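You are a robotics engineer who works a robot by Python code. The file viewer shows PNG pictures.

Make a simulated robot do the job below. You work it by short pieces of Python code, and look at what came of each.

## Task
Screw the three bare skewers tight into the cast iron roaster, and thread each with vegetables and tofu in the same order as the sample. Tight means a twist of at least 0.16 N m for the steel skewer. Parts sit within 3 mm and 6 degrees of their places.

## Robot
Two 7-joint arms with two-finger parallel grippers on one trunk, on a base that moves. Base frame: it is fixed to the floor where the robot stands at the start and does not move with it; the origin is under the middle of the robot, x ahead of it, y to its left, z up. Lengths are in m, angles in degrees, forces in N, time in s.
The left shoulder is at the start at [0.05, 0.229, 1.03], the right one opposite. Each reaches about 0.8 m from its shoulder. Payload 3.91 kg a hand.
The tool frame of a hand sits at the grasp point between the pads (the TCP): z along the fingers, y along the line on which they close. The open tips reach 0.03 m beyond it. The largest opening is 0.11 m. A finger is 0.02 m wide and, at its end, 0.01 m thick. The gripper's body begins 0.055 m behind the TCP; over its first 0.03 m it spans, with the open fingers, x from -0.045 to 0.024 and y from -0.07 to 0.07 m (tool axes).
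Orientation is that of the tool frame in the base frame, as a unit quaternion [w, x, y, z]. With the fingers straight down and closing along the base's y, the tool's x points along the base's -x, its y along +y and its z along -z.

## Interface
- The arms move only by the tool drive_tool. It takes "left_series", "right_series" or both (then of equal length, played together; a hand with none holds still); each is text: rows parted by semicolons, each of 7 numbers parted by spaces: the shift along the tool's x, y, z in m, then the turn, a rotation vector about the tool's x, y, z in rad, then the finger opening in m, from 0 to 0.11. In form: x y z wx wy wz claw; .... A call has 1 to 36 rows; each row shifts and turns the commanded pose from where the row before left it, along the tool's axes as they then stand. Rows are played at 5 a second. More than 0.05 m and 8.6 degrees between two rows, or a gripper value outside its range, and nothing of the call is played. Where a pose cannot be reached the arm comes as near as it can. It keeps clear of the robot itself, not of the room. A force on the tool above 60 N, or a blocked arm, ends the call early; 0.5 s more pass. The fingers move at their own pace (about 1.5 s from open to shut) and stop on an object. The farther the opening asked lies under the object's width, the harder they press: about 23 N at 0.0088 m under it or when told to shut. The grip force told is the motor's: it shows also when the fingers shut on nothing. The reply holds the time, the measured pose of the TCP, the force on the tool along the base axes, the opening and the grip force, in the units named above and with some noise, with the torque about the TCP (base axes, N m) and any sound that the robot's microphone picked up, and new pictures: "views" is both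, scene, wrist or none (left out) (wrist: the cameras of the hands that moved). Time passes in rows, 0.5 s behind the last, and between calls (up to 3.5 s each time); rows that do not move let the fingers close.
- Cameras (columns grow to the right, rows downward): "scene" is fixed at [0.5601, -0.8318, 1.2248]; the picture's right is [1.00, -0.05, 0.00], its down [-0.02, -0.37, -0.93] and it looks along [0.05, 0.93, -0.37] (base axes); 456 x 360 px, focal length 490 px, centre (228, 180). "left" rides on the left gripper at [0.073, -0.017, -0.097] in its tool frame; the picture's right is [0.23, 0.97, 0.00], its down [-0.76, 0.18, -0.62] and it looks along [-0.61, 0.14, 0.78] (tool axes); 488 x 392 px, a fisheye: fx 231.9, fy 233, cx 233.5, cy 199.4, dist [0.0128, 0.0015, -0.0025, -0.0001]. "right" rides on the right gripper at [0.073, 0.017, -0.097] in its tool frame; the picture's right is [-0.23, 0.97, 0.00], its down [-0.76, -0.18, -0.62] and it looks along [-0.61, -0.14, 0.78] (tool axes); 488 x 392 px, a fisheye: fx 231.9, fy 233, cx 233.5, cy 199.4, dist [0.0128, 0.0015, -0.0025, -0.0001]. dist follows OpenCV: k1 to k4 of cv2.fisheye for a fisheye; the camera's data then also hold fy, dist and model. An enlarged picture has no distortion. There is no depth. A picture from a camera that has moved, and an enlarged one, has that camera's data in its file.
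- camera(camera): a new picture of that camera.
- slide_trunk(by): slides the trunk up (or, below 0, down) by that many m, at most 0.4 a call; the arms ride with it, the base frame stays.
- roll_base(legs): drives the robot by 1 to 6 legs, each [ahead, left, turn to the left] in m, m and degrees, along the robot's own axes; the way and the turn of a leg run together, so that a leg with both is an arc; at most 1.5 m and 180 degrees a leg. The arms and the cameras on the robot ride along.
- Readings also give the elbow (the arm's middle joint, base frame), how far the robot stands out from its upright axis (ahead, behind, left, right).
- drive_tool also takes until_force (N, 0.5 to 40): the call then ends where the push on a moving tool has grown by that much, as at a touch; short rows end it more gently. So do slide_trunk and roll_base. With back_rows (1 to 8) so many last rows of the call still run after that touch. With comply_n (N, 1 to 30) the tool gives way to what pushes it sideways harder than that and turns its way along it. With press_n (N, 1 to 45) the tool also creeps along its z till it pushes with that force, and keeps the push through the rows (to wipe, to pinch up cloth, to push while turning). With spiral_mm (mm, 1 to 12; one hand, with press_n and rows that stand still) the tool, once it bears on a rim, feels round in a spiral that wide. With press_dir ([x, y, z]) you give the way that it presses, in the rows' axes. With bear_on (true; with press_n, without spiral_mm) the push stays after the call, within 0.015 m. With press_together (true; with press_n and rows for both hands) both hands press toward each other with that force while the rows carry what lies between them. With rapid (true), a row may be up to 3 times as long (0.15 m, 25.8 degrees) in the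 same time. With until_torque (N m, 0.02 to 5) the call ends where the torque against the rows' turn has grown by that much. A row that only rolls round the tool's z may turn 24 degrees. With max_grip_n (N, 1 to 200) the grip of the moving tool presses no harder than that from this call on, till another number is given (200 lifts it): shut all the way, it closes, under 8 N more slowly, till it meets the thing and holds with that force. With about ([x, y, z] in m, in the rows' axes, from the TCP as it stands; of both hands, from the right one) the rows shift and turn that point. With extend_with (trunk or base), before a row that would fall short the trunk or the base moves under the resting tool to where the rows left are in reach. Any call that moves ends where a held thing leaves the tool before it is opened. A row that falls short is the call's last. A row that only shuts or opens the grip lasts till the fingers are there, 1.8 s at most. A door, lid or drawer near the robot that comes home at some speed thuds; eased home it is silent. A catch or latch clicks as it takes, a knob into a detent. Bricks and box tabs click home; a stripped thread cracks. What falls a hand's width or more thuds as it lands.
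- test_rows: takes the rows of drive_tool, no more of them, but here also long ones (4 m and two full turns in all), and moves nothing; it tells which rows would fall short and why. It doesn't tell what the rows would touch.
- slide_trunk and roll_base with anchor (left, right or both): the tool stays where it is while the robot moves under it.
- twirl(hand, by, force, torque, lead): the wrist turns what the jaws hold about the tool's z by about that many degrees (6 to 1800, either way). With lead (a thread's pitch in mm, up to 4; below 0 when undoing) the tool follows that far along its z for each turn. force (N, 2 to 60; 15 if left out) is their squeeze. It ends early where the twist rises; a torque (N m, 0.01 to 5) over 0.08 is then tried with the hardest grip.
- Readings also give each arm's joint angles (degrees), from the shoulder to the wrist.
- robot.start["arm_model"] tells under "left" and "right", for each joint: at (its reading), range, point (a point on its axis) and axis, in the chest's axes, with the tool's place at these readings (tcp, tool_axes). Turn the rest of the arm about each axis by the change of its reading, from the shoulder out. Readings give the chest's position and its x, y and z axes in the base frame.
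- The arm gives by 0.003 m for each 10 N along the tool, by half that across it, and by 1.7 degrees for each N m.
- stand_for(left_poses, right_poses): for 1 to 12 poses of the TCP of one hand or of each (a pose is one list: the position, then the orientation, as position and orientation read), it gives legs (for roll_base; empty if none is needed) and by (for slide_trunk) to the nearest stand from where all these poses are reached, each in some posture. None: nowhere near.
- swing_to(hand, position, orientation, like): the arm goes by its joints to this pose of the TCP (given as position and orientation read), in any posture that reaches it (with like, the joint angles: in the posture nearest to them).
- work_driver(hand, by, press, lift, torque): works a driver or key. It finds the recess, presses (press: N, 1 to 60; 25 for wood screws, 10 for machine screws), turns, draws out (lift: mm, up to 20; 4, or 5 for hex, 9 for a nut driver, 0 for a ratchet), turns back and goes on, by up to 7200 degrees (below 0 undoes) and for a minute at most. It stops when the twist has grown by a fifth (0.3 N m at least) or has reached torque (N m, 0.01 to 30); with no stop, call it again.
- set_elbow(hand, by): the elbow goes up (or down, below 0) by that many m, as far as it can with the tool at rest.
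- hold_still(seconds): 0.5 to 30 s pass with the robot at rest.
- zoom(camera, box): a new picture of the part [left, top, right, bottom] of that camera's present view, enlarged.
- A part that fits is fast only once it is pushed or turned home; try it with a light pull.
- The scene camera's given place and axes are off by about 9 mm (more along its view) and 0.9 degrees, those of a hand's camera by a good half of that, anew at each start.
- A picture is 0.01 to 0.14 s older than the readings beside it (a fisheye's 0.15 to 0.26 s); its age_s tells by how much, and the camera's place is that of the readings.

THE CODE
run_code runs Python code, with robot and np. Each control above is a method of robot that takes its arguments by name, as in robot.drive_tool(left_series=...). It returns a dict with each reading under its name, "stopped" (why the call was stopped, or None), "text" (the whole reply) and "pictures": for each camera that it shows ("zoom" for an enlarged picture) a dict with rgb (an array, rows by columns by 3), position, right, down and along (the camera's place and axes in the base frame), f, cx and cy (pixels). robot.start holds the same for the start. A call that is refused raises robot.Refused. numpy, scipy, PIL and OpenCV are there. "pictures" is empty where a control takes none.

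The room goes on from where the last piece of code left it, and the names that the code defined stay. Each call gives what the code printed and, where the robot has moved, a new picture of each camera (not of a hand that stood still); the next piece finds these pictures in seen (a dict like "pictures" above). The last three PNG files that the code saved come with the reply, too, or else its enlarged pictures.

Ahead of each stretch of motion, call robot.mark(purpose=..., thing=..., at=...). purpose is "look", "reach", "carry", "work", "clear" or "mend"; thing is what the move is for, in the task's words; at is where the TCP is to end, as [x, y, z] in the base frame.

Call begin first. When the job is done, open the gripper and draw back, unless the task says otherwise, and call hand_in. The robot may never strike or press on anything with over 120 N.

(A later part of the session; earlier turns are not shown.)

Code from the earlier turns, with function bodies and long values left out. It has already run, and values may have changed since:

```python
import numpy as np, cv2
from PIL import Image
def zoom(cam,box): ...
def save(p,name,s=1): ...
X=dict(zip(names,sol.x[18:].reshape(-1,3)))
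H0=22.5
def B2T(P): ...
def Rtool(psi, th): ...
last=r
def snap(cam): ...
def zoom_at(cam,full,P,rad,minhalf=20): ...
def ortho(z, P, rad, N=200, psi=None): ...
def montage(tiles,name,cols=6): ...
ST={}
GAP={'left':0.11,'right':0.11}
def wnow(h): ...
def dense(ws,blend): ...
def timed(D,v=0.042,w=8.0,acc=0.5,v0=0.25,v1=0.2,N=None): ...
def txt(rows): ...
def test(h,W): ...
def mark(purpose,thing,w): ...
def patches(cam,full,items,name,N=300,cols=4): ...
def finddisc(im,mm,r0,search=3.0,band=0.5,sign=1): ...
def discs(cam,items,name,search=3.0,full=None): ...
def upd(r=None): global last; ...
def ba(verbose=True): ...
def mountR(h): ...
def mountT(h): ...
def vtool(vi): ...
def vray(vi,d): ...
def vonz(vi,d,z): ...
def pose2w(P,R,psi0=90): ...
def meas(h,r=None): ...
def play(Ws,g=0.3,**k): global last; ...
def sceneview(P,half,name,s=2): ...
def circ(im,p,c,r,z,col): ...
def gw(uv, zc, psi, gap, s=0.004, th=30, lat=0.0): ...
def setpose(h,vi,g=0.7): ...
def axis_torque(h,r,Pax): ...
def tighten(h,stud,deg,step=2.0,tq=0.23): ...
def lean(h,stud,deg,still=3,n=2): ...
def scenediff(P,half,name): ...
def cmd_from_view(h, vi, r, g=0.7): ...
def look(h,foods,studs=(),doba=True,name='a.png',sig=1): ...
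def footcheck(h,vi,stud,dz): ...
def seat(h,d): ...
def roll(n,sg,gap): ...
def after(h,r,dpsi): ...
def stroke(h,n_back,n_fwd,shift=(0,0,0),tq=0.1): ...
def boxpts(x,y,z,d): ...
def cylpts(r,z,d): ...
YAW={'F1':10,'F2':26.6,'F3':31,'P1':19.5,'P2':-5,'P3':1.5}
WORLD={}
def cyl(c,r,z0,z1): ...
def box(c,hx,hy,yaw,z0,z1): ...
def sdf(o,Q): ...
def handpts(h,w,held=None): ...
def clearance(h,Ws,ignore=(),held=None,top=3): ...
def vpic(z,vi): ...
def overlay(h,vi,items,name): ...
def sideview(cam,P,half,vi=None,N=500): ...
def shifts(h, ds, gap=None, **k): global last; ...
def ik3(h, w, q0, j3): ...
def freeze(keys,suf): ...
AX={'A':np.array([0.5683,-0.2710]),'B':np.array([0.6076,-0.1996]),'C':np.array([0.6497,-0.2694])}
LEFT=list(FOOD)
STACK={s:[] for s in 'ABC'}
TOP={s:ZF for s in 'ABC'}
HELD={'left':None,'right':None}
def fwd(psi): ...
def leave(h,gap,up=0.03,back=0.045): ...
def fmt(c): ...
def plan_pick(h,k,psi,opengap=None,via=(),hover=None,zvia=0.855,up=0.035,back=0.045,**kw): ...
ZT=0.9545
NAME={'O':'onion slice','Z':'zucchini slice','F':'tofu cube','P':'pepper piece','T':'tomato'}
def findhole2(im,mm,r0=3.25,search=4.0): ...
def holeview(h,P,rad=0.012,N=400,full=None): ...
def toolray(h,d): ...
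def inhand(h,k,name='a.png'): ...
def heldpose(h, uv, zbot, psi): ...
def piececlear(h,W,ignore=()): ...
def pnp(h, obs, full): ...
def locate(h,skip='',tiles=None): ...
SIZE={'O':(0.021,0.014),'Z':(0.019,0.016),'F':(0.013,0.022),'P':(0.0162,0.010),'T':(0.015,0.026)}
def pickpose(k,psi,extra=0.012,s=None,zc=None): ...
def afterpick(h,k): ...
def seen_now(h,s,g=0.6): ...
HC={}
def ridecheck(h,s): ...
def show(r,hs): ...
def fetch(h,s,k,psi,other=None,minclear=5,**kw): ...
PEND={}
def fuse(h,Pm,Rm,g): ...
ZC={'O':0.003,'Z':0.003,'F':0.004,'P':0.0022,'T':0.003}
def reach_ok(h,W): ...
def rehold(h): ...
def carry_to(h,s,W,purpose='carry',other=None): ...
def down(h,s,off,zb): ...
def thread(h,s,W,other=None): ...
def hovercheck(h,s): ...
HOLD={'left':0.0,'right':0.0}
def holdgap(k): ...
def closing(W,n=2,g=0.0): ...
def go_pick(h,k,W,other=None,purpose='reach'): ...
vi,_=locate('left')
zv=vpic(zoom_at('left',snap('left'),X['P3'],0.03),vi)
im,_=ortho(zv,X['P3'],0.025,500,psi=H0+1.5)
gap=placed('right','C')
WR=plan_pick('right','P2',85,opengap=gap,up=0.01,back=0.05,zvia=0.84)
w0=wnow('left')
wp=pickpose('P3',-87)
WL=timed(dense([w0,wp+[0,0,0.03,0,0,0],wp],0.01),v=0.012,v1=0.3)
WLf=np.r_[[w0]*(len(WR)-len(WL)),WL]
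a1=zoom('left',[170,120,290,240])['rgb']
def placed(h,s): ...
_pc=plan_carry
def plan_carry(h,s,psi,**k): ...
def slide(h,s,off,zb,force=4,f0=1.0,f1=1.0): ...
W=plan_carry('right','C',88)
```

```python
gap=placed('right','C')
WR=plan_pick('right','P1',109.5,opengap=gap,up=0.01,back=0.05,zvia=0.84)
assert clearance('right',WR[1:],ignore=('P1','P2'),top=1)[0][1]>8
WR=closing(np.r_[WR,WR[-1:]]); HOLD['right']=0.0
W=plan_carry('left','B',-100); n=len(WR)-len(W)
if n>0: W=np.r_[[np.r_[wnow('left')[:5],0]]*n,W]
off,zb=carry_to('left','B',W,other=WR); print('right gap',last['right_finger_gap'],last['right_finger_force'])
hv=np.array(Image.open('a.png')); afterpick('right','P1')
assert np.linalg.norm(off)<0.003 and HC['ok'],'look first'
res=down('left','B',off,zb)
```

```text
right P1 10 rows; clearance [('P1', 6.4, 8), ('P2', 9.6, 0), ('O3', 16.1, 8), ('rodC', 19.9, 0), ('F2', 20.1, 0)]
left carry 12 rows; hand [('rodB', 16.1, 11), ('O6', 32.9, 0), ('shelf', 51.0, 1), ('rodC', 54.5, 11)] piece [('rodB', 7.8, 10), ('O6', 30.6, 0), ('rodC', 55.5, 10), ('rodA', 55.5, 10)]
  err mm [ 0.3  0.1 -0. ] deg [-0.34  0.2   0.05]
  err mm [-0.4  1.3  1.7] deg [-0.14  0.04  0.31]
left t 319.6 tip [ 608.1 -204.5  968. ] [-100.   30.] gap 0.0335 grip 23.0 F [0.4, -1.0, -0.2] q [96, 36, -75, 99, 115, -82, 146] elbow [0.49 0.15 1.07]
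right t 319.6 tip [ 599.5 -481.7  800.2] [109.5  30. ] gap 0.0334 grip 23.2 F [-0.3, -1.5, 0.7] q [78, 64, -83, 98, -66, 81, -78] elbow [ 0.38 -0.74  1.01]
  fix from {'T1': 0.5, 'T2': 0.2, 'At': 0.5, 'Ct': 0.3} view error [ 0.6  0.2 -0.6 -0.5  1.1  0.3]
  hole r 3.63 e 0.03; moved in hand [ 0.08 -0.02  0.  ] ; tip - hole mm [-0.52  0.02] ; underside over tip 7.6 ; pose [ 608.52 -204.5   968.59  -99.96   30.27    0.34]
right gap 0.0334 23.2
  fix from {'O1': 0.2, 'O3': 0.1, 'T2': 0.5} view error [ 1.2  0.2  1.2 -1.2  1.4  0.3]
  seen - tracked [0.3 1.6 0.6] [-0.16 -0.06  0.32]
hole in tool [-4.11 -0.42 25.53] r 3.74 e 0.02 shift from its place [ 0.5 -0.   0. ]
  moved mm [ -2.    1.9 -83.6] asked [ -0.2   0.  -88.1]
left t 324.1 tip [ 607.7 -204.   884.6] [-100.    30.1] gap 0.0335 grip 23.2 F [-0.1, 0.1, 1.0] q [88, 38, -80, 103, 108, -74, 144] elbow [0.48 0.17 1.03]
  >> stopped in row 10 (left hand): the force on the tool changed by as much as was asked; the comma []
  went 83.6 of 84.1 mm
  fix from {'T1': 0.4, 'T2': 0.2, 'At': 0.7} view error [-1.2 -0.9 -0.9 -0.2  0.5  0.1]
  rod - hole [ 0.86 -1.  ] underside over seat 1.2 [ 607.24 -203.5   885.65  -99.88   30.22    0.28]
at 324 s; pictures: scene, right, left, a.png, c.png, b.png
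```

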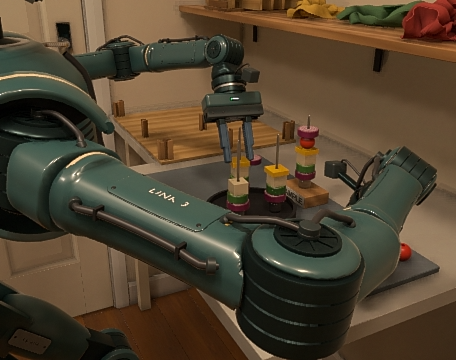

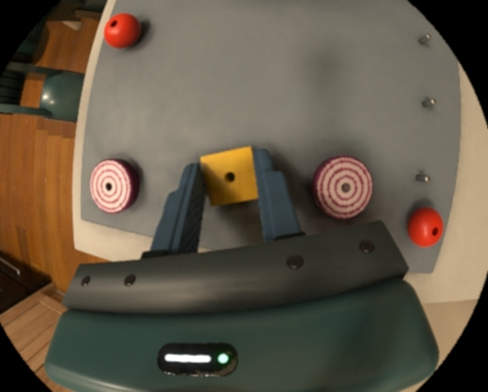

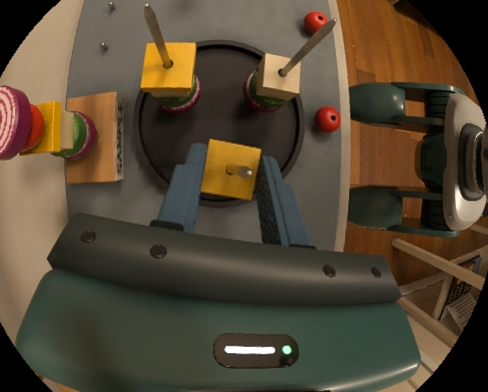

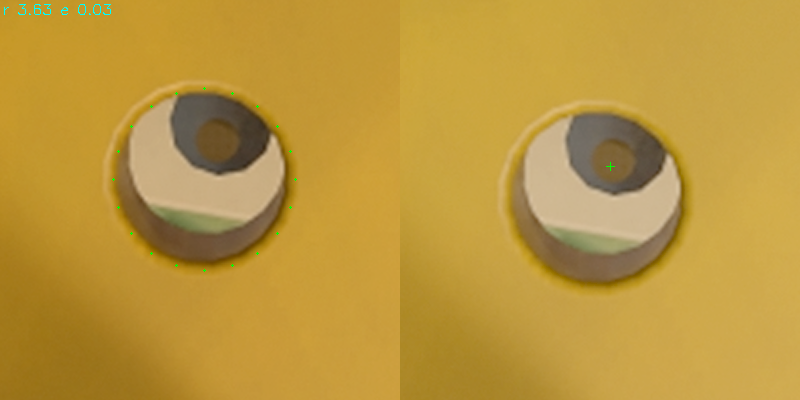

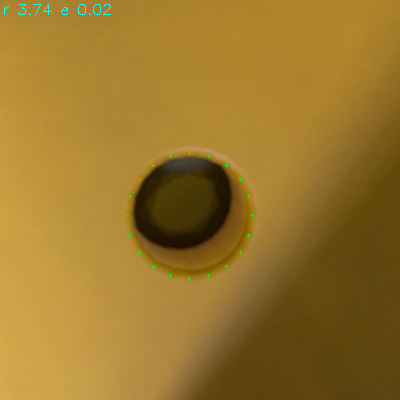

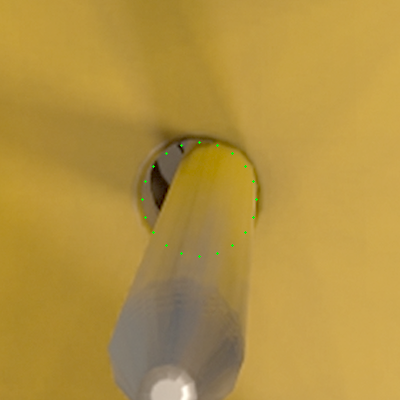

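```python
gap=placed('left','B')
WL=plan_pick('left','O6',-80,opengap=gap,hover=0.85,up=0.012,back=0.05)
assert clearance('left',WL[1:],ignore=('P3',),top=1)[0][1]>8
W=plan_carry('right','A',85); res=thread('right','A',W,other=WL)
```

```text
left O6 9 rows; clearance [('P3', 6.8, 0), ('F3', 17.0, 0), ('rodB', 19.5, 0), ('Z2', 37.6, 0), ('O6', 38.7, 7)]
right carry 13 rows; hand [('rodA', 17.6, 12), ('O3', 26.8, 0), ('O1', 43.0, 0), ('rodC', 52.1, 12)] piece [('rodA', 7.8, 11), ('O3', 36.9, 0), ('O1', 50.8, 0), ('rodC', 55.4, 11)]
  err mm [-0.6 -0.9 -0.3] deg [ 0.11 -0.09  0.33]
  err mm [-0.1 -2.  -1.1] deg [ 0.01  0.1  -0.02]
right t 327.3 tip [ 569.2 -265.3  969.7] [85. 30.] gap 0.0334 grip 22.8 F [0.1, -1.0, 0.8] q [102, 40, -78, 113, -69, 74, -10] elbow [ 0.47 -0.65  1.08]
left t 327.3 tip [747.  -11.7 850. ] [-80.  30.] gap 0.0542 grip 0.2 F [-0.1, -0.6, -0.4] q [85, 48, -79, 74, 109, -78, 124] elbow [0.45 0.21 1.01]
  fix from {'Bt': 0.0, 'Ct': 0.2} view error [ 0.4 -0.2 -0.3  0.2  0.6  0. ]
  hole r 3.62 e 0.05; moved in hand [0.25 0.15 0.  ] ; tip - hole mm [-0.44  0.48] ; underside over tip 7.0 ; pose [ 569.38 -265.89  969.71   85.33   30.08    0.15]
  moved mm [ -1.9   0.3 -82.6] asked [ -0.2   0.2 -87.5]
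right t 331.7 tip [ 568.7 -265.4  887.1] [85.1 30. ] gap 0.0334 grip 22.6 F [0.5, 0.4, 0.2] q [93, 42, -84, 118, -80, 66, -10] elbow [ 0.47 -0.66  1.05]
  >> stopped in row 10 (right hand): the force on the tool changed by as much as was asked; the comm []
  went 82.6 of 83.5 mm
  fix from {'T1': 0.3, 'Ct': 0.2} view error [ 0.1 -0.3  0.6  0.9  0.3  0.6]
  rod - hole [ 1.07 -0.9 ] underside over seat 0.9 [ 568.12 -264.35  887.05   85.39   30.06    0.11]
at 332 s; pictures: scene, right, left, a.png, b.png
```

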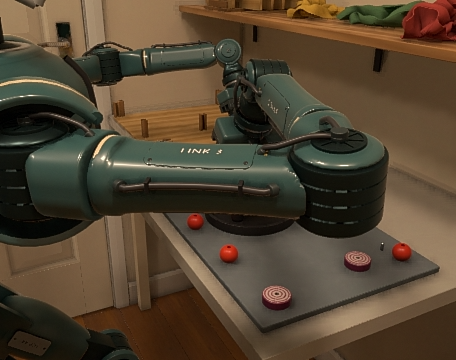

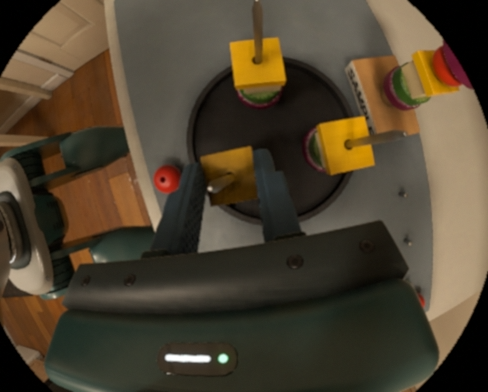

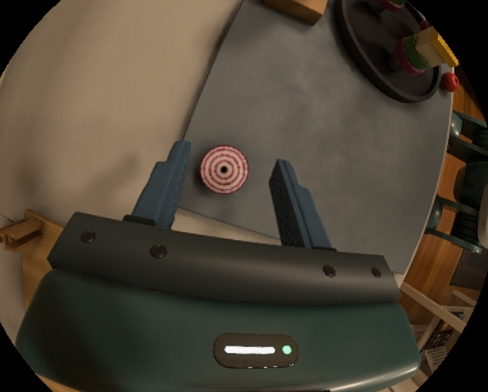

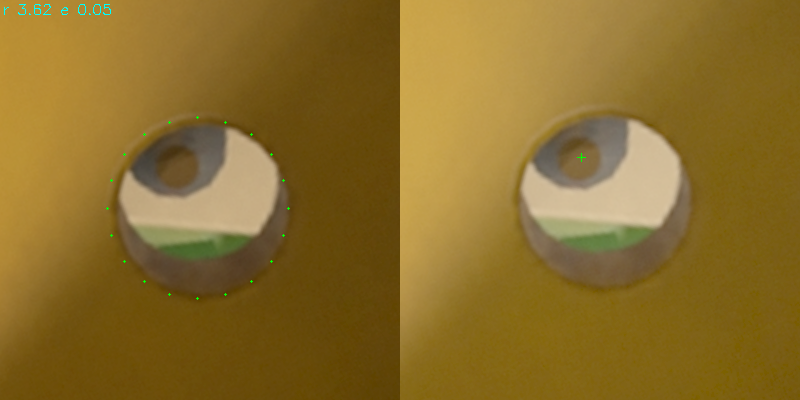

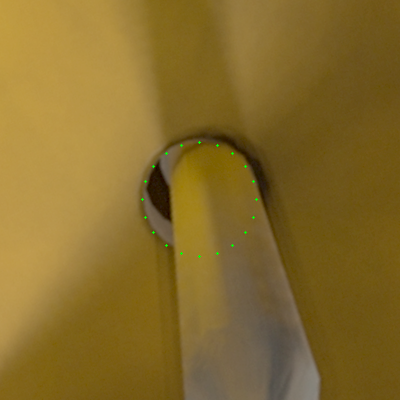

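```python
def around(h,s,k,psi,other=None,minclear=5,**kw):
    prev=HELD[h]['k'] if HELD[h] else None; gap=placed(h,s) if prev else PEND.get('gap')
    PEND['gap']=gap; W=plan_pick(h,k,psi,opengap=gap,**kw); reach_ok(h,W)
    cl=clearance(h,W[1:],ignore=(k,prev or STACK[s][-1]),top=1)[0]; assert cl[1]>minclear,cl
    Ws={h:np.r_[W,W[-1:],W[-1:]]}
    if other is not None: Ws['left' if h=='right' else 'right']=other
    mark('reach',NAME[k[0]],W[-1]); r=play(Ws,g=0.4); assert not r['stopped'] and 'out of reach' not in r['text']
    vi,_=locate(h); fuse(h,*vtool(vi),0.6)
    d,g,r_,e,_,_=holeview(h,X[k]); o,dd=toolray(h,d); P,R=ST[h]['P'],ST[h]['R']; Hh=o+dd*(X[k][2]-(P+R@o)[2])/(R@dd)[2]; save(g,'c.png')
    want=Rtool(psi,30).T@(B2T(X[k])-pickpose(k,psi)[:3])+[0,0,0.03]
    err=B2T(R@(Hh-want)); print('  hole in tool',(Hh*1000).round(2),'wanted',(want*1000).round(2),'r',round(r_,2),round(e,2),'shift needed',(err*1000).round(2)); return err
def centre_close(h,k,err):
    HOLD[h]=holdgap(k); g0=GAP[h]; w=2*SIZE[k[0]][0]
    r=shifts(h,[err,err,err,err,err],gap=[g0,w+0.004,w-0.001,HOLD[h],HOLD[h]],max_grip_n=200)
    assert abs(r[h+'_finger_gap']-w)<0.0045 and r[h+'_finger_force']>6,'grip?'
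    afterpick(h,k); save(zoom(h,[185,130,275,220]),'a.png',1)
err=around('right','A','T2',92,up=0.008,back=0.05,zvia=0.85)
```

```text
right T2 8 rows; clearance [('T2', 5.6, 6), ('P1', 7.4, 0), ('F1', 17.4, 0), ('rodA', 19.5, 0), ('P2', 32.7, 0)]
  err mm [0.4 0.3 0.4] deg [-0.27  0.1  -0.  ]
right t 333.9 tip [ 497.7 -374.   800.9] [92. 30.] gap 0.0423 grip 0.0 F [0.2, 0.2, 0.2] q [79, 68, -88, 133, -83, 61, -31] elbow [ 0.36 -0.75  1.01]
  fix from {'T2': 0.1} view error [ 0.1  0.6  0.  -0.4  0.1 -0. ]
  hole in tool [ 3.43 -1.24 11.54] wanted [ 4.07 -0.4  11.63] r 3.41 0.06 shift needed [-0.82 -0.63 -0.24]
at 334 s; pictures: scene, right, c.png
```

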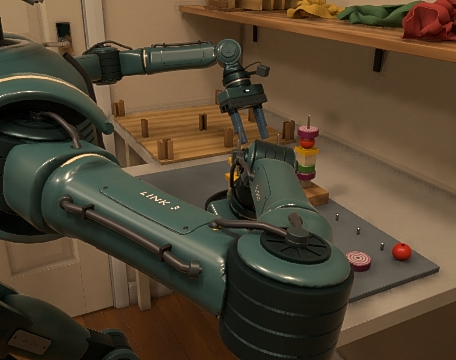

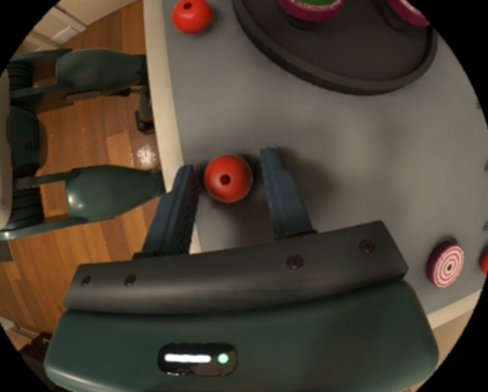

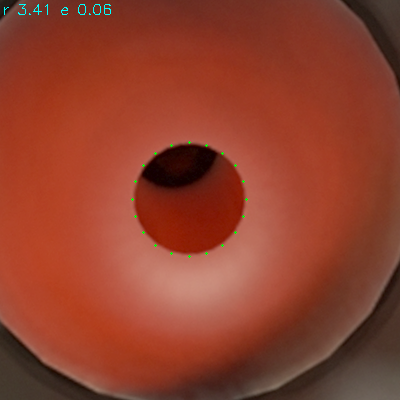

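```python
err[2]=0; centre_close('right','T2',err)
W=plan_carry('right','A',85,short=0.05); reach_ok('right',W)
```

```text
moved mm [-0.8 -1.2  0.3] asked [-0.8 -0.6  0. ]
right t 335.2 tip [ 497.3 -374.4  801. ] [92.  29.9] gap 0.0301 grip 21.0 F [-0.1, 1.2, -0.2] q [79, 68, -88, 133, -83, 61, -31] elbow [ 0.36 -0.75  1.01]
  fix from {} view error [0. 0. 0. 0. 0. 0.]
  seen - tracked [ 0.  -0.2  0.3] [-0.22  0.1  -0.05]
hole in tool [ 3.97 -0.29 12.15] r 3.45 e 0.06 shift from its place [-0.1 -0.3  0. ]
right carry 11 rows; hand [('rodA', 16.4, 10), ('rodC', 54.3, 10), ('P1', 54.6, 4), ('rim', 58.4, 0)] piece [('rodA', 7.1, 9), ('P1', 53.8, 3), ('F1', 61.3, 3), ('rodC', 64.3, 9)]
at 335 s; pictures: scene, right, c.png, a.png
```

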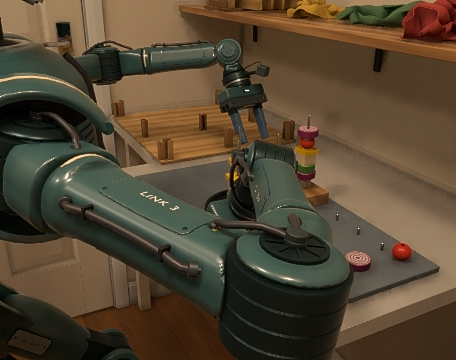

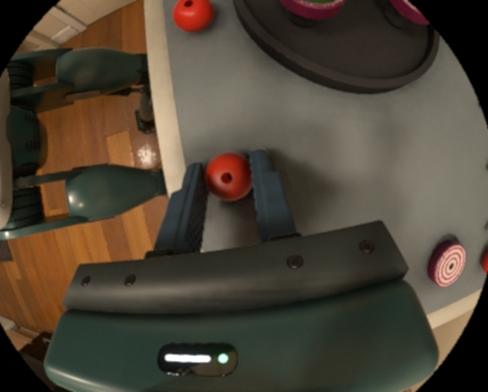

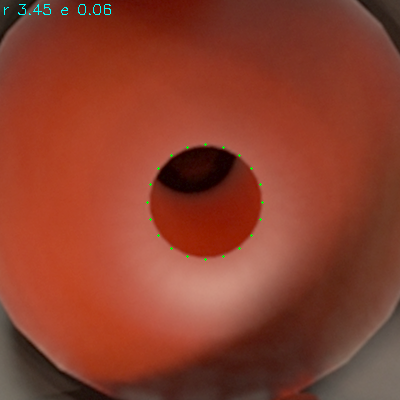

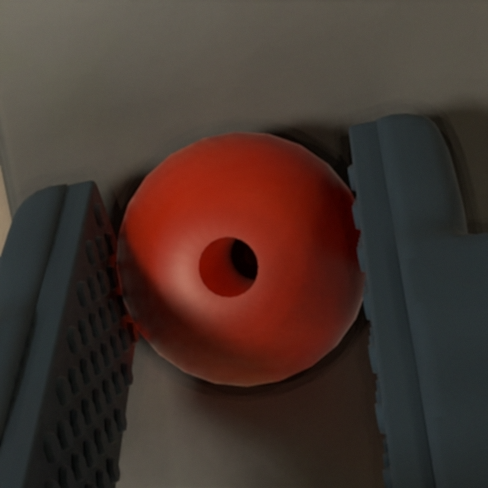

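```python
def holdgap(k): return 2*SIZE[k[0]][0]-0.006 if k[0]=='T' else 0.0
res=thread('right','A',W)
```

```text
err mm [-0.3 -0.2  1.3] deg [-0.05  0.05  0.09]
right t 337.9 tip [ 569.1 -265.6  970.1] [85. 30.] gap 0.0301 grip 21.3 F [0.7, 0.5, -0.4] q [102, 40, -78, 113, -69, 74, -9] elbow [ 0.47 -0.65  1.08]
  fix from {'Bt': 0.2, 'Ct': 0.1} view error [ 0.8 -0.1 -0.2  0.1  0.7  0.3]
  hole r 4.01 e 0.11; moved in hand [-0.29 -0.6   0.  ] ; tip - hole mm [0.53 0.7 ] ; underside over tip 8.6 ; pose [ 568.81 -265.67  971.64   85.08   29.97   -0.02]
Traceback (most recent call last):
  File "code105", line 3, in <module>
    res=thread('right','A',W)
  File "code91", line 16, in thread
    off,zb=carry_to(h,s,W,other=other); assert np.linalg.norm(off)<0.003 and HC['ok'],'look first'
                                               ^^^^^^^^^^^^^^^^^^^^^^^^^^^^^^^^^^^^^^
AssertionError: look first
at 338 s; pictures: scene, right, b.png, a.png
```

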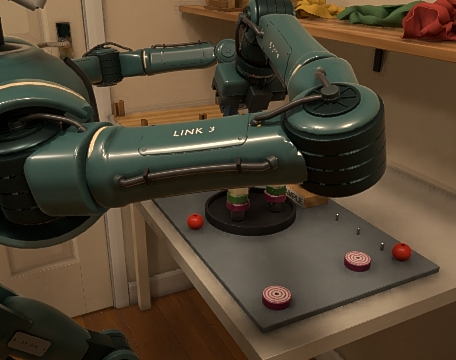

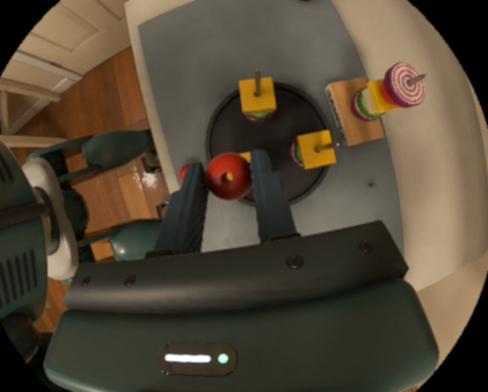

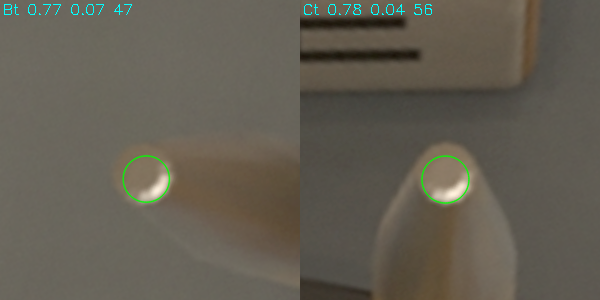

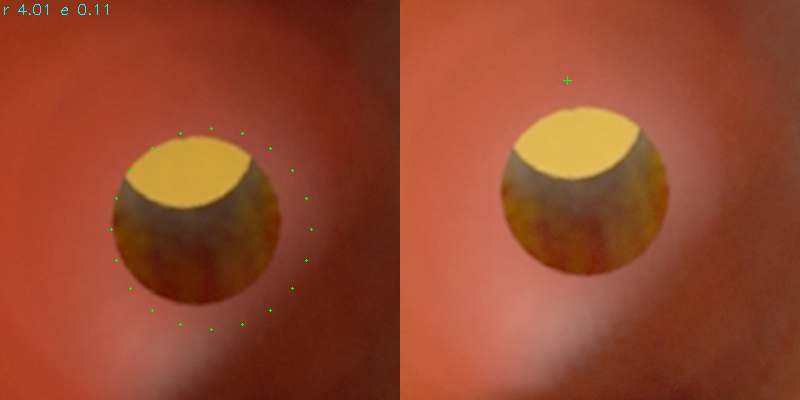

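```python
def findhole2(im,mm,r0=3.4,search=3.2):
    f=cv2.GaussianBlur(np.sqrt(im.astype(np.float32)),(0,0),0.08/mm); N=f.shape[0]
    gx=cv2.Sobel(f,cv2.CV_32F,1,0); gy=cv2.Sobel(f,cv2.CV_32F,0,1); G=np.sqrt((gx**2+gy**2).sum(2)); G=np.minimum(G,np.percentile(G,97)); G=G/G.max()
    best=(-1,)
    for r in np.arange(3.0,3.75,0.07):
        k=int(r/mm)+3; yy,xx=np.mgrid[-k:k+1,-k:k+1]; K=np.exp(-0.5*((np.hypot(xx,yy)-r/mm)/1.0)**2).astype(np.float32); s=cv2.filter2D(G,-1,K/K.sum())
        yy,xx=np.mgrid[0:N,0:N]; s[np.hypot(xx-N/2,yy-N/2)*mm>search]=-1; i=np.unravel_index(s.argmax(),s.shape)
        if s[i]>best[0]: best=(s[i],np.array([i[1],i[0]],float),r)
    return best[1],best[2],float(0.25*(1-best[0]))
off,zb=hovercheck('right','A'); assert HC['ok'] and np.linalg.norm(off)<0.002
res=down('right','A',off,zb)
```

```text
fix from {'Bt': 0.1, 'Ct': 0.2} view error [ 0.8 -0.1 -0.2  0.1  0.7  0.2]
  hole r 3.35 e 0.00; moved in hand [0.05 0.01 0.  ] ; tip - hole mm [0.2  0.08] ; underside over tip 8.6 ; pose [ 568.8  -265.66  971.68   85.08   29.97   -0.02]
  moved mm [  0.1  -0.2 -73.4] asked [  0.1   0.  -79.1]
right t 341.9 tip [ 569.  -265.7  897.9] [85. 30.] gap 0.0301 grip 21.0 F [-0.5, -1.0, 0.5] q [94, 42, -84, 118, -78, 66, -10] elbow [ 0.47 -0.66  1.06]
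  >> stopped in row 10 (right hand): the force on the tool changed by as much as was asked; the comm []
  went 73.4 of 75.1 mm
  fix from {'T1': 0.1, 'Bt': 0.3, 'Ct': 0.3} view error [ 0.2 -0.6  0.4  0.1 -0.1 -0.2]
  rod - hole [ 0.1  -0.58] underside over seat 1.0 [ 568.92 -264.96  897.6    85.09   30.05   -0.13]
at 342 s; pictures: scene, right, a.png, b.png
```

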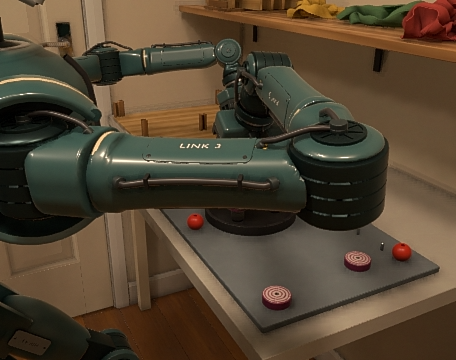

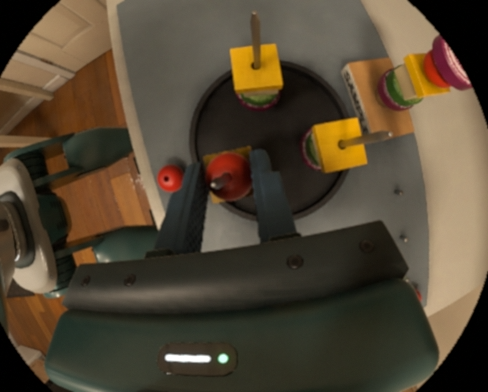

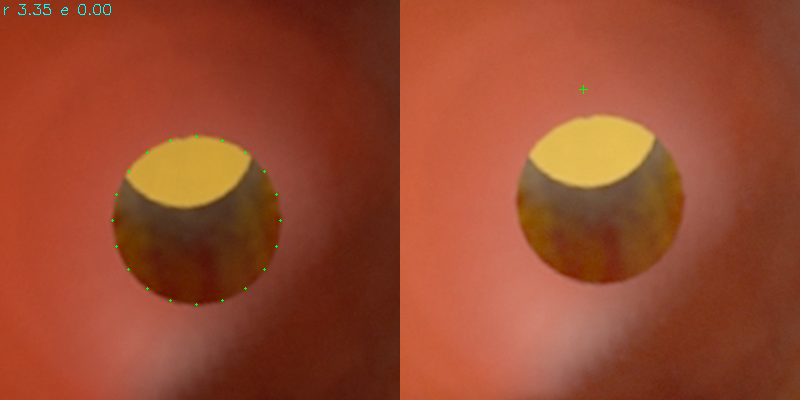

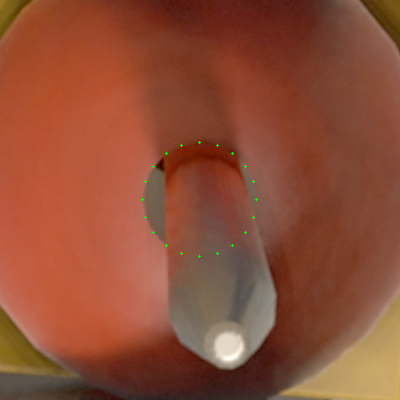

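```python
err=around('right','A','T3',80,up=0.006,back=0.05,zvia=0.84,via=[[0.68,-0.45,0.86,82,30,0.042]])
```

```text
right T3 12 rows; clearance [('T2', 5.4, 0), ('T3', 5.6, 10), ('P1', 16.1, 0), ('pin2', 17.6, 10), ('rodA', 17.8, 0)]
  err mm [-0.5 -1.1  1. ] deg [-0.3   0.11  0.12]
right t 345.1 tip [ 754.8 -491.1  801.1] [80. 30.] gap 0.0406 grip 0.0 F [-0.3, 1.1, -0.1] q [82, 48, -83, 68, -69, 74, -64] elbow [ 0.45 -0.68  1.  ]
  fix from {'O1': 0.2, 'O3': 0.4, 'T3': 0.2} view error [ 0.3 -0.2  0.1 -0.1  0.2 -0.3]
  hole in tool [ 4.19 -0.2  12.62] wanted [ 4.08 -0.4  11.61] r 3.35 0.0 shift needed [ 0.3   0.56 -0.82]
at 345 s; pictures: scene, right, c.png
```

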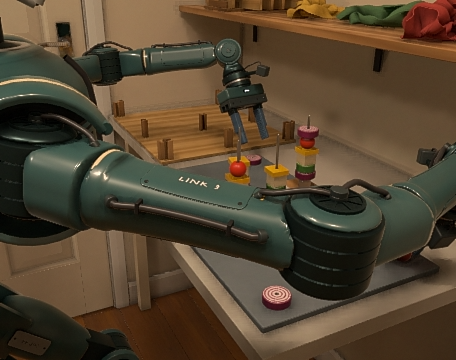

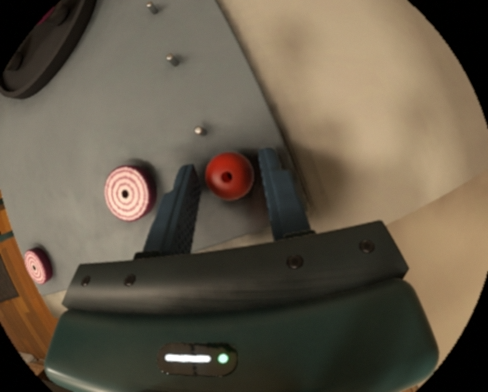

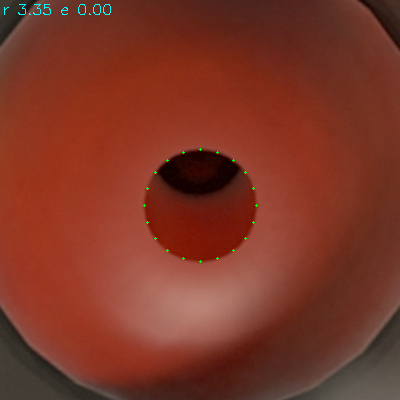

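```python
err[2]=-0.0005; centre_close('right','T3',err)
wh=heldpose('right',AX['C'],ZT+0.018,88)
W=plan_carry('right','C',88,lift=0.035,via=[[0.70,-0.44,0.865,83,30,0],[0.66,-0.325,wh[2],87,30,0]])
print(fmt(clearance('right',W,ignore=[k for k in WORLD if k!='shelf'],held='T3')))
res=thread('right','C',W)
```

```text
moved mm [-1.3 -0.4 -1. ] asked [ 0.3  0.6 -0.5]
right t 346.4 tip [ 754.7 -490.9  800.9] [80.  29.9] gap 0.0299 grip 14.6 F [0.3, -0.1, -0.3] q [81, 48, -83, 68, -69, 74, -64] elbow [ 0.45 -0.68  1.  ]
  fix from {'O1': 0.4, 'O3': 0.4} view error [ 0.5 -0.6 -0.1  0.2  0.2 -0.4]
  seen - tracked [-0.2 -0.6 -1. ] [-0.09  0.14 -0.02]
hole in tool [ 4.91 -0.26 11.49] r 3.35 e 0.0 shift from its place [-0.2 -0.   0. ]
right carry 13 rows; hand [('rodC', 15.9, 12), ('pin2', 20.9, 0), ('O3', 31.5, 0), ('shelf', 46.7, 1)] piece [('rodC', 7.1, 11), ('pin2', 24.8, 0), ('O3', 38.7, 1), ('sample', 62.9, 11)]
[('shelf', 46.7, 1)]
  err mm [-0.2  1.3  0. ] deg [ 0.02 -0.07 -0.28]
right t 349.5 tip [ 650.1 -264.4  969. ] [88. 30.] gap 0.0299 grip 14.9 F [0.0, -0.2, -0.2] q [100, 33, -81, 93, -68, 77, -26] elbow [ 0.49 -0.62  1.08]
  fix from {'T1': 0.2, 'At': 0.4, 'Bt': 0.4} view error [ 0.1 -0.2 -0.2  0.7  0.1 -0.1]
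  hole r 3.35 e 0.00; moved in hand [0.01 0.04 0.  ] ; tip - hole mm [-0.13 -1.43] ; underside over tip 7.5 ; pose [ 650.31 -263.02  969.56   87.72   30.03    0.08]
  moved mm [  0.7  -0.5 -72.9] asked [ -0.1  -0.6 -78. ]
right t 353.7 tip [ 650.3 -264.3  896.4] [87.9 30. ] gap 0.0299 grip 14.5 F [-1.0, 0.0, 0.8] q [93, 35, -84, 97, -74, 70, -27] elbow [ 0.5  -0.63  1.05]
  >> stopped in row 10 (right hand): the force on the tool changed by as much as was asked; the comm []
  went 72.9 of 74.0 mm
  fix from {'At': 0.7, 'Bt': 0.6} view error [ 0.4  0.4 -0.6  0.2  0.2 -0.7]
  rod - hole [-1.22  0.21] underside over seat 1.0 [ 651.44 -264.62  896.55   87.71   30.03    0.2 ]
at 354 s; pictures: scene, right, c.png, a.png, b.png
```

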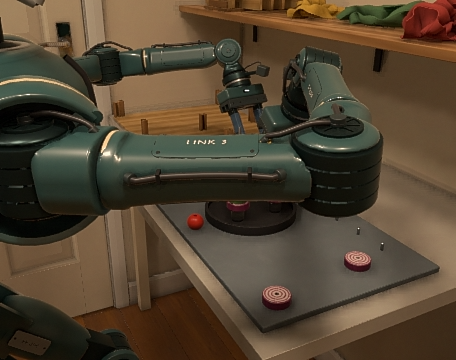

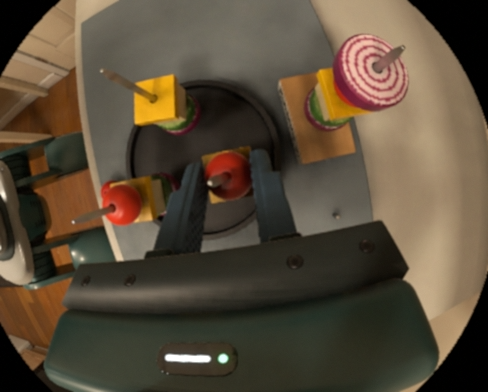

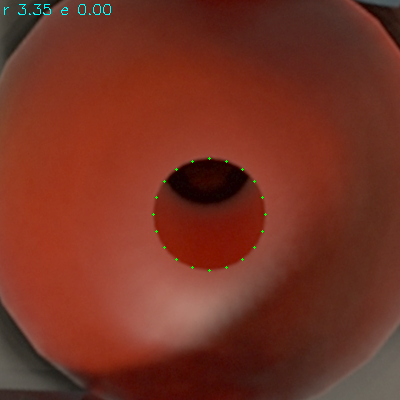

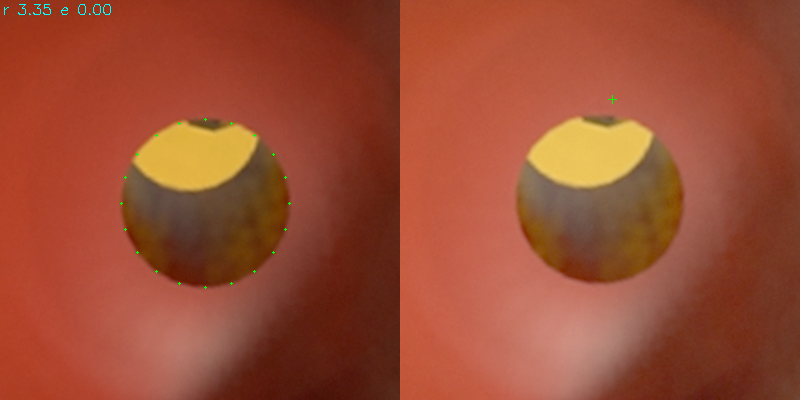

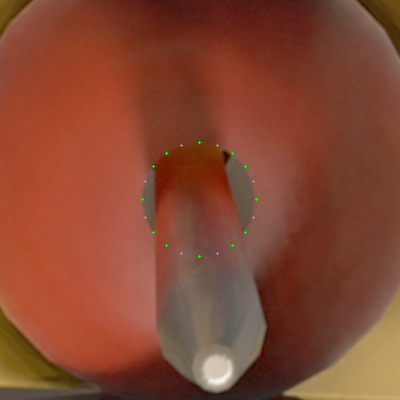

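```python
r=fetch('right','C','O3',88,up=0.006,back=0.05,zvia=0.84)
W=plan_carry('right','C',88); res=thread('right','C',W)
```

```text
right O3 10 rows; clearance [('T3', 4.5, 0), ('O3', 5.6, 8), ('P2', 14.7, 0), ('rodC', 16.9, 0), ('F2', 25.2, 0)]
  err mm [-1.8  0.7 -0.4] deg [-0.16  0.11  0.23]
right t 357.1 tip [ 677.  -475.   800.6] [88. 30.] gap 0.0401 grip 22.6 F [-0.1, -0.6, -0.4] q [79, 58, -83, 89, -70, 73, -62] elbow [ 0.4  -0.72  1.  ]
  fix from {'O1': 0.2} view error [ 0.5  0.3  0.3 -0.2  0.9 -0.4]
  seen - tracked [-0.2  0.2  0.1] [-0.14  0.05  0.24]
hole in tool [-1.37 -0.33 22.27] r 3.35 e 0.0 shift from its place [-0.7 -0.1  0. ]
right carry 12 rows; hand [('rodC', 21.0, 11), ('pin2', 35.4, 0), ('rodA', 48.2, 11), ('sample', 49.1, 11)] piece [('rodC', 7.5, 10), ('T3', 47.5, 10), ('pin2', 52.3, 0), ('sample', 57.1, 10)]
  err mm [-0.6 -1.8 -0.3] deg [ 0.41 -0.06  0.11]
right t 360.0 tip [ 650.2 -264.4  969.5] [88. 30.] gap 0.0401 grip 22.5 F [0.1, 0.1, -0.1] q [98, 33, -78, 93, -69, 79, -26] elbow [ 0.49 -0.62  1.07]
  fix from {'T1': 0.1, 'At': 0.2, 'Bt': 0.3} view error [-0.4 -0.  -0.  -0.1 -0.4 -0.4]
  hole r 3.35 e 0.02; moved in hand [ 0.04 -0.    0.  ] ; tip - hole mm [-0.27  1.36] ; underside over tip 7.0 ; pose [ 650.45 -265.68  969.49   88.13   30.36    0.17]
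  moved mm [ -0.8   1.3 -46.2] asked [ -0.1   0.7 -51.5]
right t 363.0 tip [ 650.  -264.2  923.3] [88.  30.1] gap 0.0401 grip 22.7 F [0.7, -0.7, 1.5] q [94, 34, -81, 96, -72, 73, -26] elbow [ 0.49 -0.63  1.05]
  >> stopped in row 8 (right hand): the force on the tool changed by as much as was asked; the comma []
  went 46.2 of 47.5 mm
  fix from {'T1': 0.9, 'At': 0.9, 'Bt': 0.1} view error [ 0.7  0.1  0.6  1.  -0.5  0.3]
  rod - hole [ 0.07 -0.69] underside over seat 1.0 [ 650.16 -263.64  923.04   88.18   30.32    0.31]
at 363 s; pictures: scene, right, c.png, a.png, b.png
```

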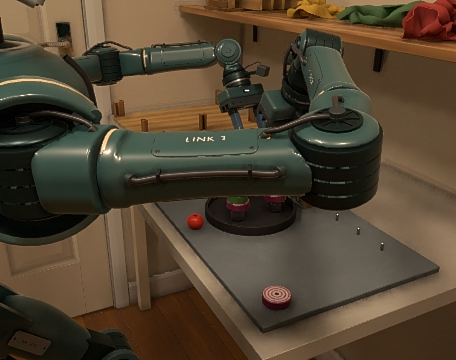

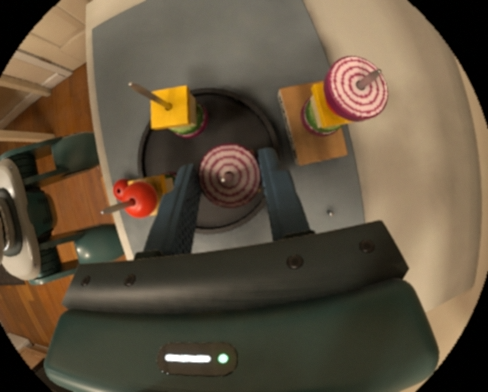

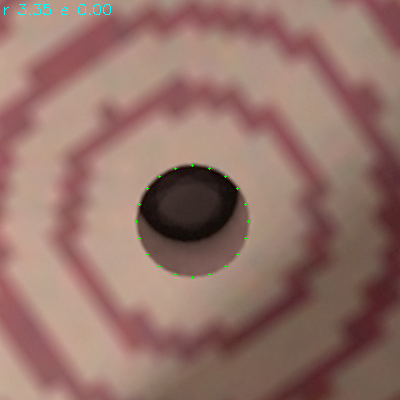

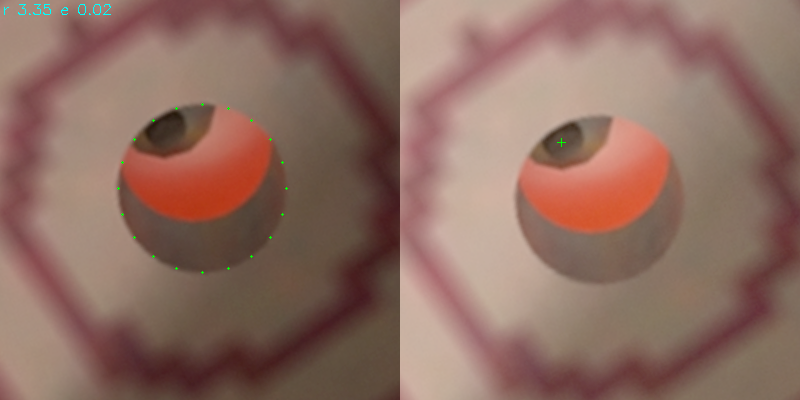

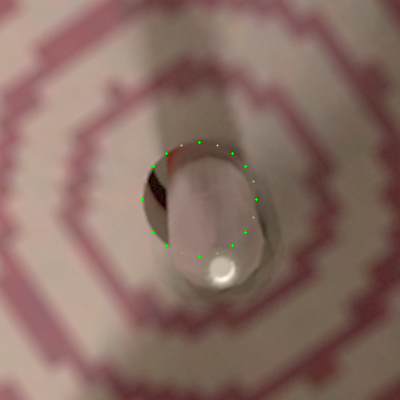

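```python
r=fetch('right','C','O1',92,up=0.005,back=0.055,zvia=0.845)
W=plan_carry('right','A',60); res=thread('right','A',W)
```

```text
right O1 11 rows; clearance [('O1', 5.6, 9), ('O3', 9.1, 0), ('T3', 22.7, 0), ('rodC', 23.8, 0), ('T2', 34.5, 0)]
  err mm [ 0.3 -0.3 -1.1] deg [ 0.21 -0.18  0.05]
right t 366.3 tip [ 511.7 -500.6  800.4] [92. 30.] gap 0.04 grip 23.6 F [-0.9, 1.1, 0.2] q [74, 86, -82, 123, -69, 68, -61] elbow [ 0.26 -0.78  1.03]
  fix from {} view error [0. 0. 0. 0. 0. 0.]
  seen - tracked [ 0.5 -0.2 -0.5] [ 0.19 -0.16  0.04]
hole in tool [-0.62 -0.38 21.97] r 3.35 e 0.0 shift from its place [ 0.5 -0.1  0. ]
right carry 13 rows; hand [('rodA', 20.8, 12), ('rodC', 48.7, 12), ('T2', 50.2, 12), ('O3', 51.8, 12)] piece [('rodA', 7.5, 11), ('T2', 47.5, 11), ('O3', 51.7, 11), ('rodC', 58.3, 11)]
  err mm [ 0.3  0.4 -0.2] deg [-0.02  0.04 -0.33]
right t 369.5 tip [ 570.9 -267.2  968.9] [60. 30.] gap 0.04 grip 22.8 F [-0.8, -0.8, -0.3] q [104, 40, -79, 121, -83, 74, 25] elbow [ 0.47 -0.65  1.1 ]
  fix from {'Bt': 1.4, 'Ct': 1.8} view error [ 0.1 -0.3 -0.8  0.4  0.7 -1.4]
  hole r 3.35 e 0.03; moved in hand [0.01 0.01 0.  ] ; tip - hole mm [-0.75 -1.05] ; underside over tip 6.8 ; pose [ 571.66 -266.22  968.69   59.75   30.01   -0.  ]
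  moved mm [ -1.2  -1.  -47.4] asked [ -0.4  -0.6 -51.3]
right t 372.7 tip [ 570.7 -267.4  921.4] [59.9 30. ] gap 0.04 grip 23.0 F [-0.9, 0.0, 1.5] q [99, 41, -82, 125, -90, 70, 27] elbow [ 0.47 -0.66  1.07]
  >> stopped in row 8 (right hand): the force on the tool changed by as much as was asked; the comma []
  went 47.4 of 47.3 mm
  fix from {'Bt': 0.1, 'Ct': 0.2} view error [-0.2  0.3  0.1 -0.2 -0.3  0.2]
  rod - hole [0.45 0.39] underside over seat 0.2 [ 570.5  -267.62  921.58   59.69   30.31    0.09]
at 373 s; pictures: scene, right, c.png, a.png, b.png
```

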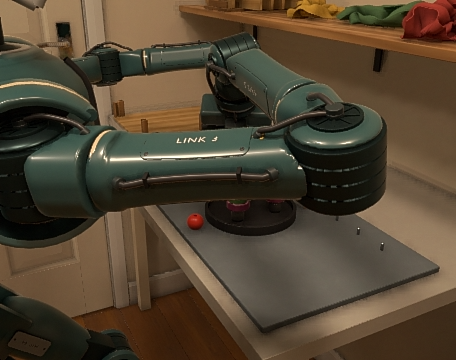

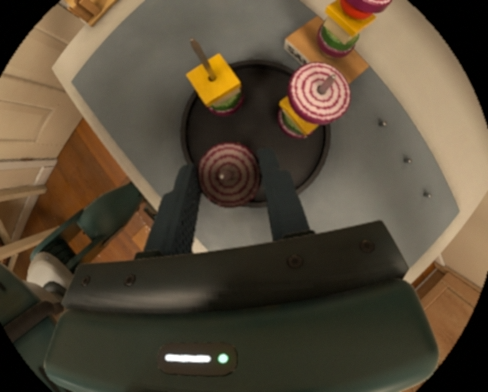

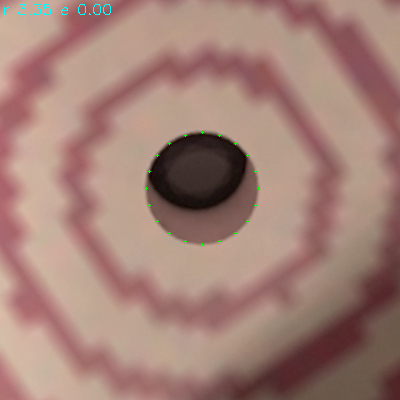

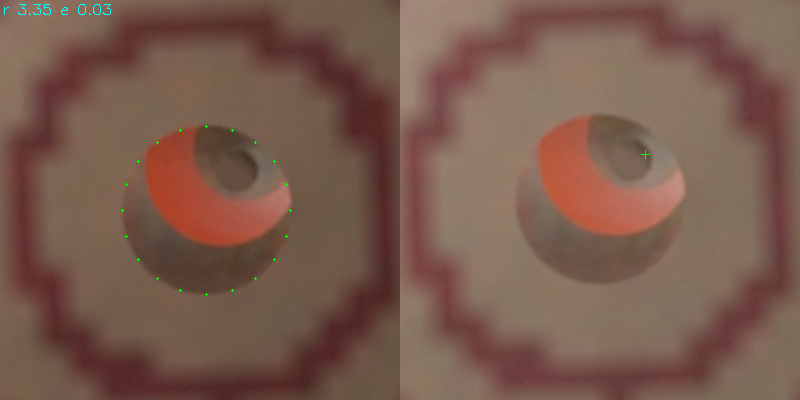

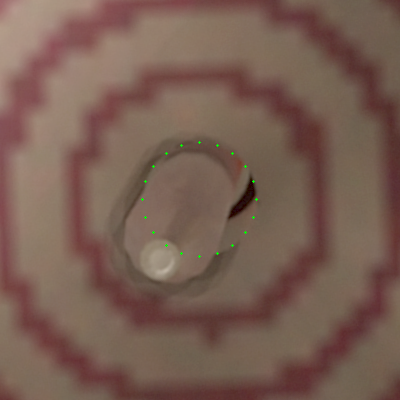

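```python
gap=placed('right','A'); PEND['gap']=gap
via=[[0.535,-0.285,0.965,35,30,0.048],[0.497,-0.258,0.93,-8,30,0.042]]
W=plan_pick('right','T1',-15,opengap=gap,up=0.03,back=0.025,via=via,zvia=0.86); test('right',W)
Wd=np.array([W[i]+(W[i+1]-W[i])*t for i in range(1,len(W)-1) for t in (0,0.33,0.66)]); print(fmt(clearance('right',Wd,top=6)))
print(ik3('right',W[-1],[99,41,-82,125,-90,70,27],-95))
```

```text
right T1 15 rows; clearance [('T1', 5.6, 13), ('rim', 10.5, 13), ('O1', 11.1, 0), ('rodA', 23.8, 0), ('T2', 25.1, 0)]
every row is in reach
[('T1', 5.6, 38), ('rim', 10.5, 38), ('O1', 11.1, 0), ('rodA', 23.1, 1), ('T2', 25.1, 0), ('O3', 34.8, 0)]
([84, 8, -95, 130, -119, 111, 134], np.float64(0.0), np.float64(1.0))
at 373 s; pictures: scene
```

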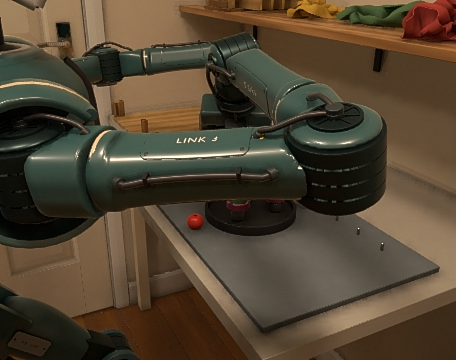

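```python
via=[[0.535,-0.285,0.965,38,30,0.048],[0.497,-0.258,0.93,0,30,0.042]]
err=around('right','A','T1',-5,up=0.03,back=0.025,via=via,zvia=0.86)
```

```text
right T1 14 rows; clearance [('T1', 5.6, 12), ('O1', 11.0, 0), ('rim', 15.2, 12), ('rodA', 23.8, 0), ('T2', 25.0, 0)]
  err mm [-0.9 -2.  -1.5] deg [-0.27 -0.2   0.32]
right t 376.2 tip [ 495.8 -256.5  800.1] [-4.9 30. ] gap 0.0431 grip 0.1 F [0.0, -0.4, 0.0] q [103, 8, -108, 134, -114, 90, 133] elbow [ 0.53 -0.49  1.09]
  fix from {} view error [0. 0. 0. 0. 0. 0.]
  hole in tool [ 4.93 -2.53 10.76] wanted [ 4.08 -0.4  11.61] r 3.35 0.01 shift needed [0.49 2.1  1.16]
at 376 s; pictures: scene, right, c.png
```

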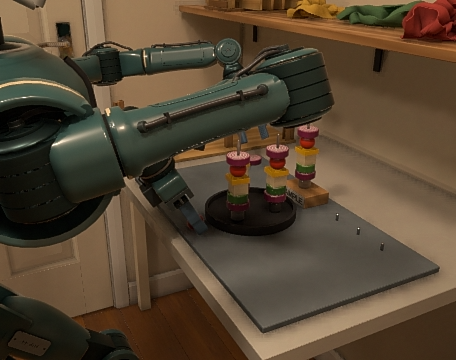

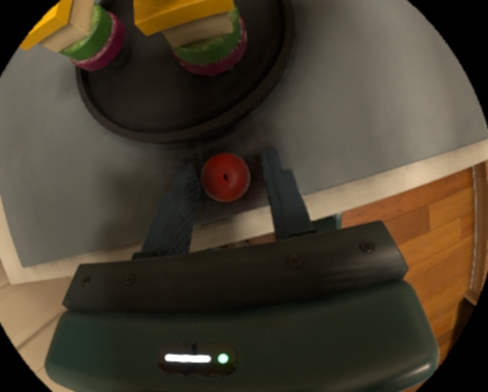

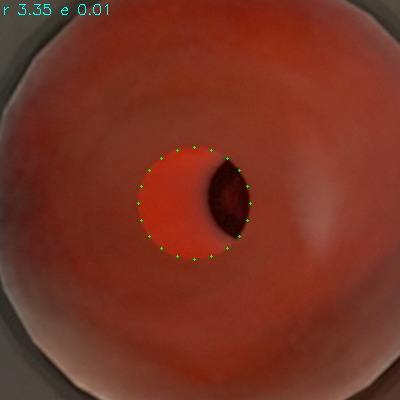

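```python
err[2]=0.0006; centre_close('right','T1',err)
wh=heldpose('right',AX['B'],ZT+0.018,-25)
W=plan_carry('right','B',-25,lift=0.04,via=[[0.515,-0.222,0.94,-15,30,0],[0.555,-0.198,wh[2],-22,30,0]]); test('right',W)
wl=heldpose('right',AX['B'],TOP['B'],-25); print(fmt(clearance('right',[wl],held='T1',top=5))); wl[5]=0.041; print(fmt(clearance('right',[wl],top=5))); test('right',np.r_[W,[wl]])
```

```text
moved mm [0.4 2.5 0.9] asked [0.5 2.1 0.6]
right t 377.5 tip [ 496.  -254.9  800.2] [-4.9 30. ] gap 0.0287 grip 12.4 F [0.3, 0.0, 1.3] q [103, 7, -107, 133, -114, 90, 133] elbow [ 0.53 -0.49  1.09]
  fix from {} view error [0. 0. 0. 0. 0. 0.]
  seen - tracked [-0.2  0.1 -0. ] [-0.15 -0.05 -0.23]
hole in tool [ 3.66 -0.21 10.78] r 3.35 e 0.02 shift from its place [-1.   0.8  0. ]
right carry 11 rows; hand [('rodB', 15.7, 10), ('rim', 17.2, 0), ('O1', 34.7, 4), ('P1', 42.3, 3)] piece [('rodB', 7.1, 9), ('rim', 25.1, 0), ('P1', 40.4, 2), ('O1', 40.9, 3)]
every row is in reach
[('P3', 2.5, 0), ('rodB', 12.3, 0), ('F3', 12.5, 0), ('O1', 25.1, 0), ('rodA', 28.7, 0)]
[('P3', 3.5, 0), ('F3', 13.6, 0), ('rodB', 17.8, 0), ('O1', 19.6, 0), ('T2', 26.2, 0)]
every row is in reach
at 378 s; pictures: scene, right, c.png, a.png
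```

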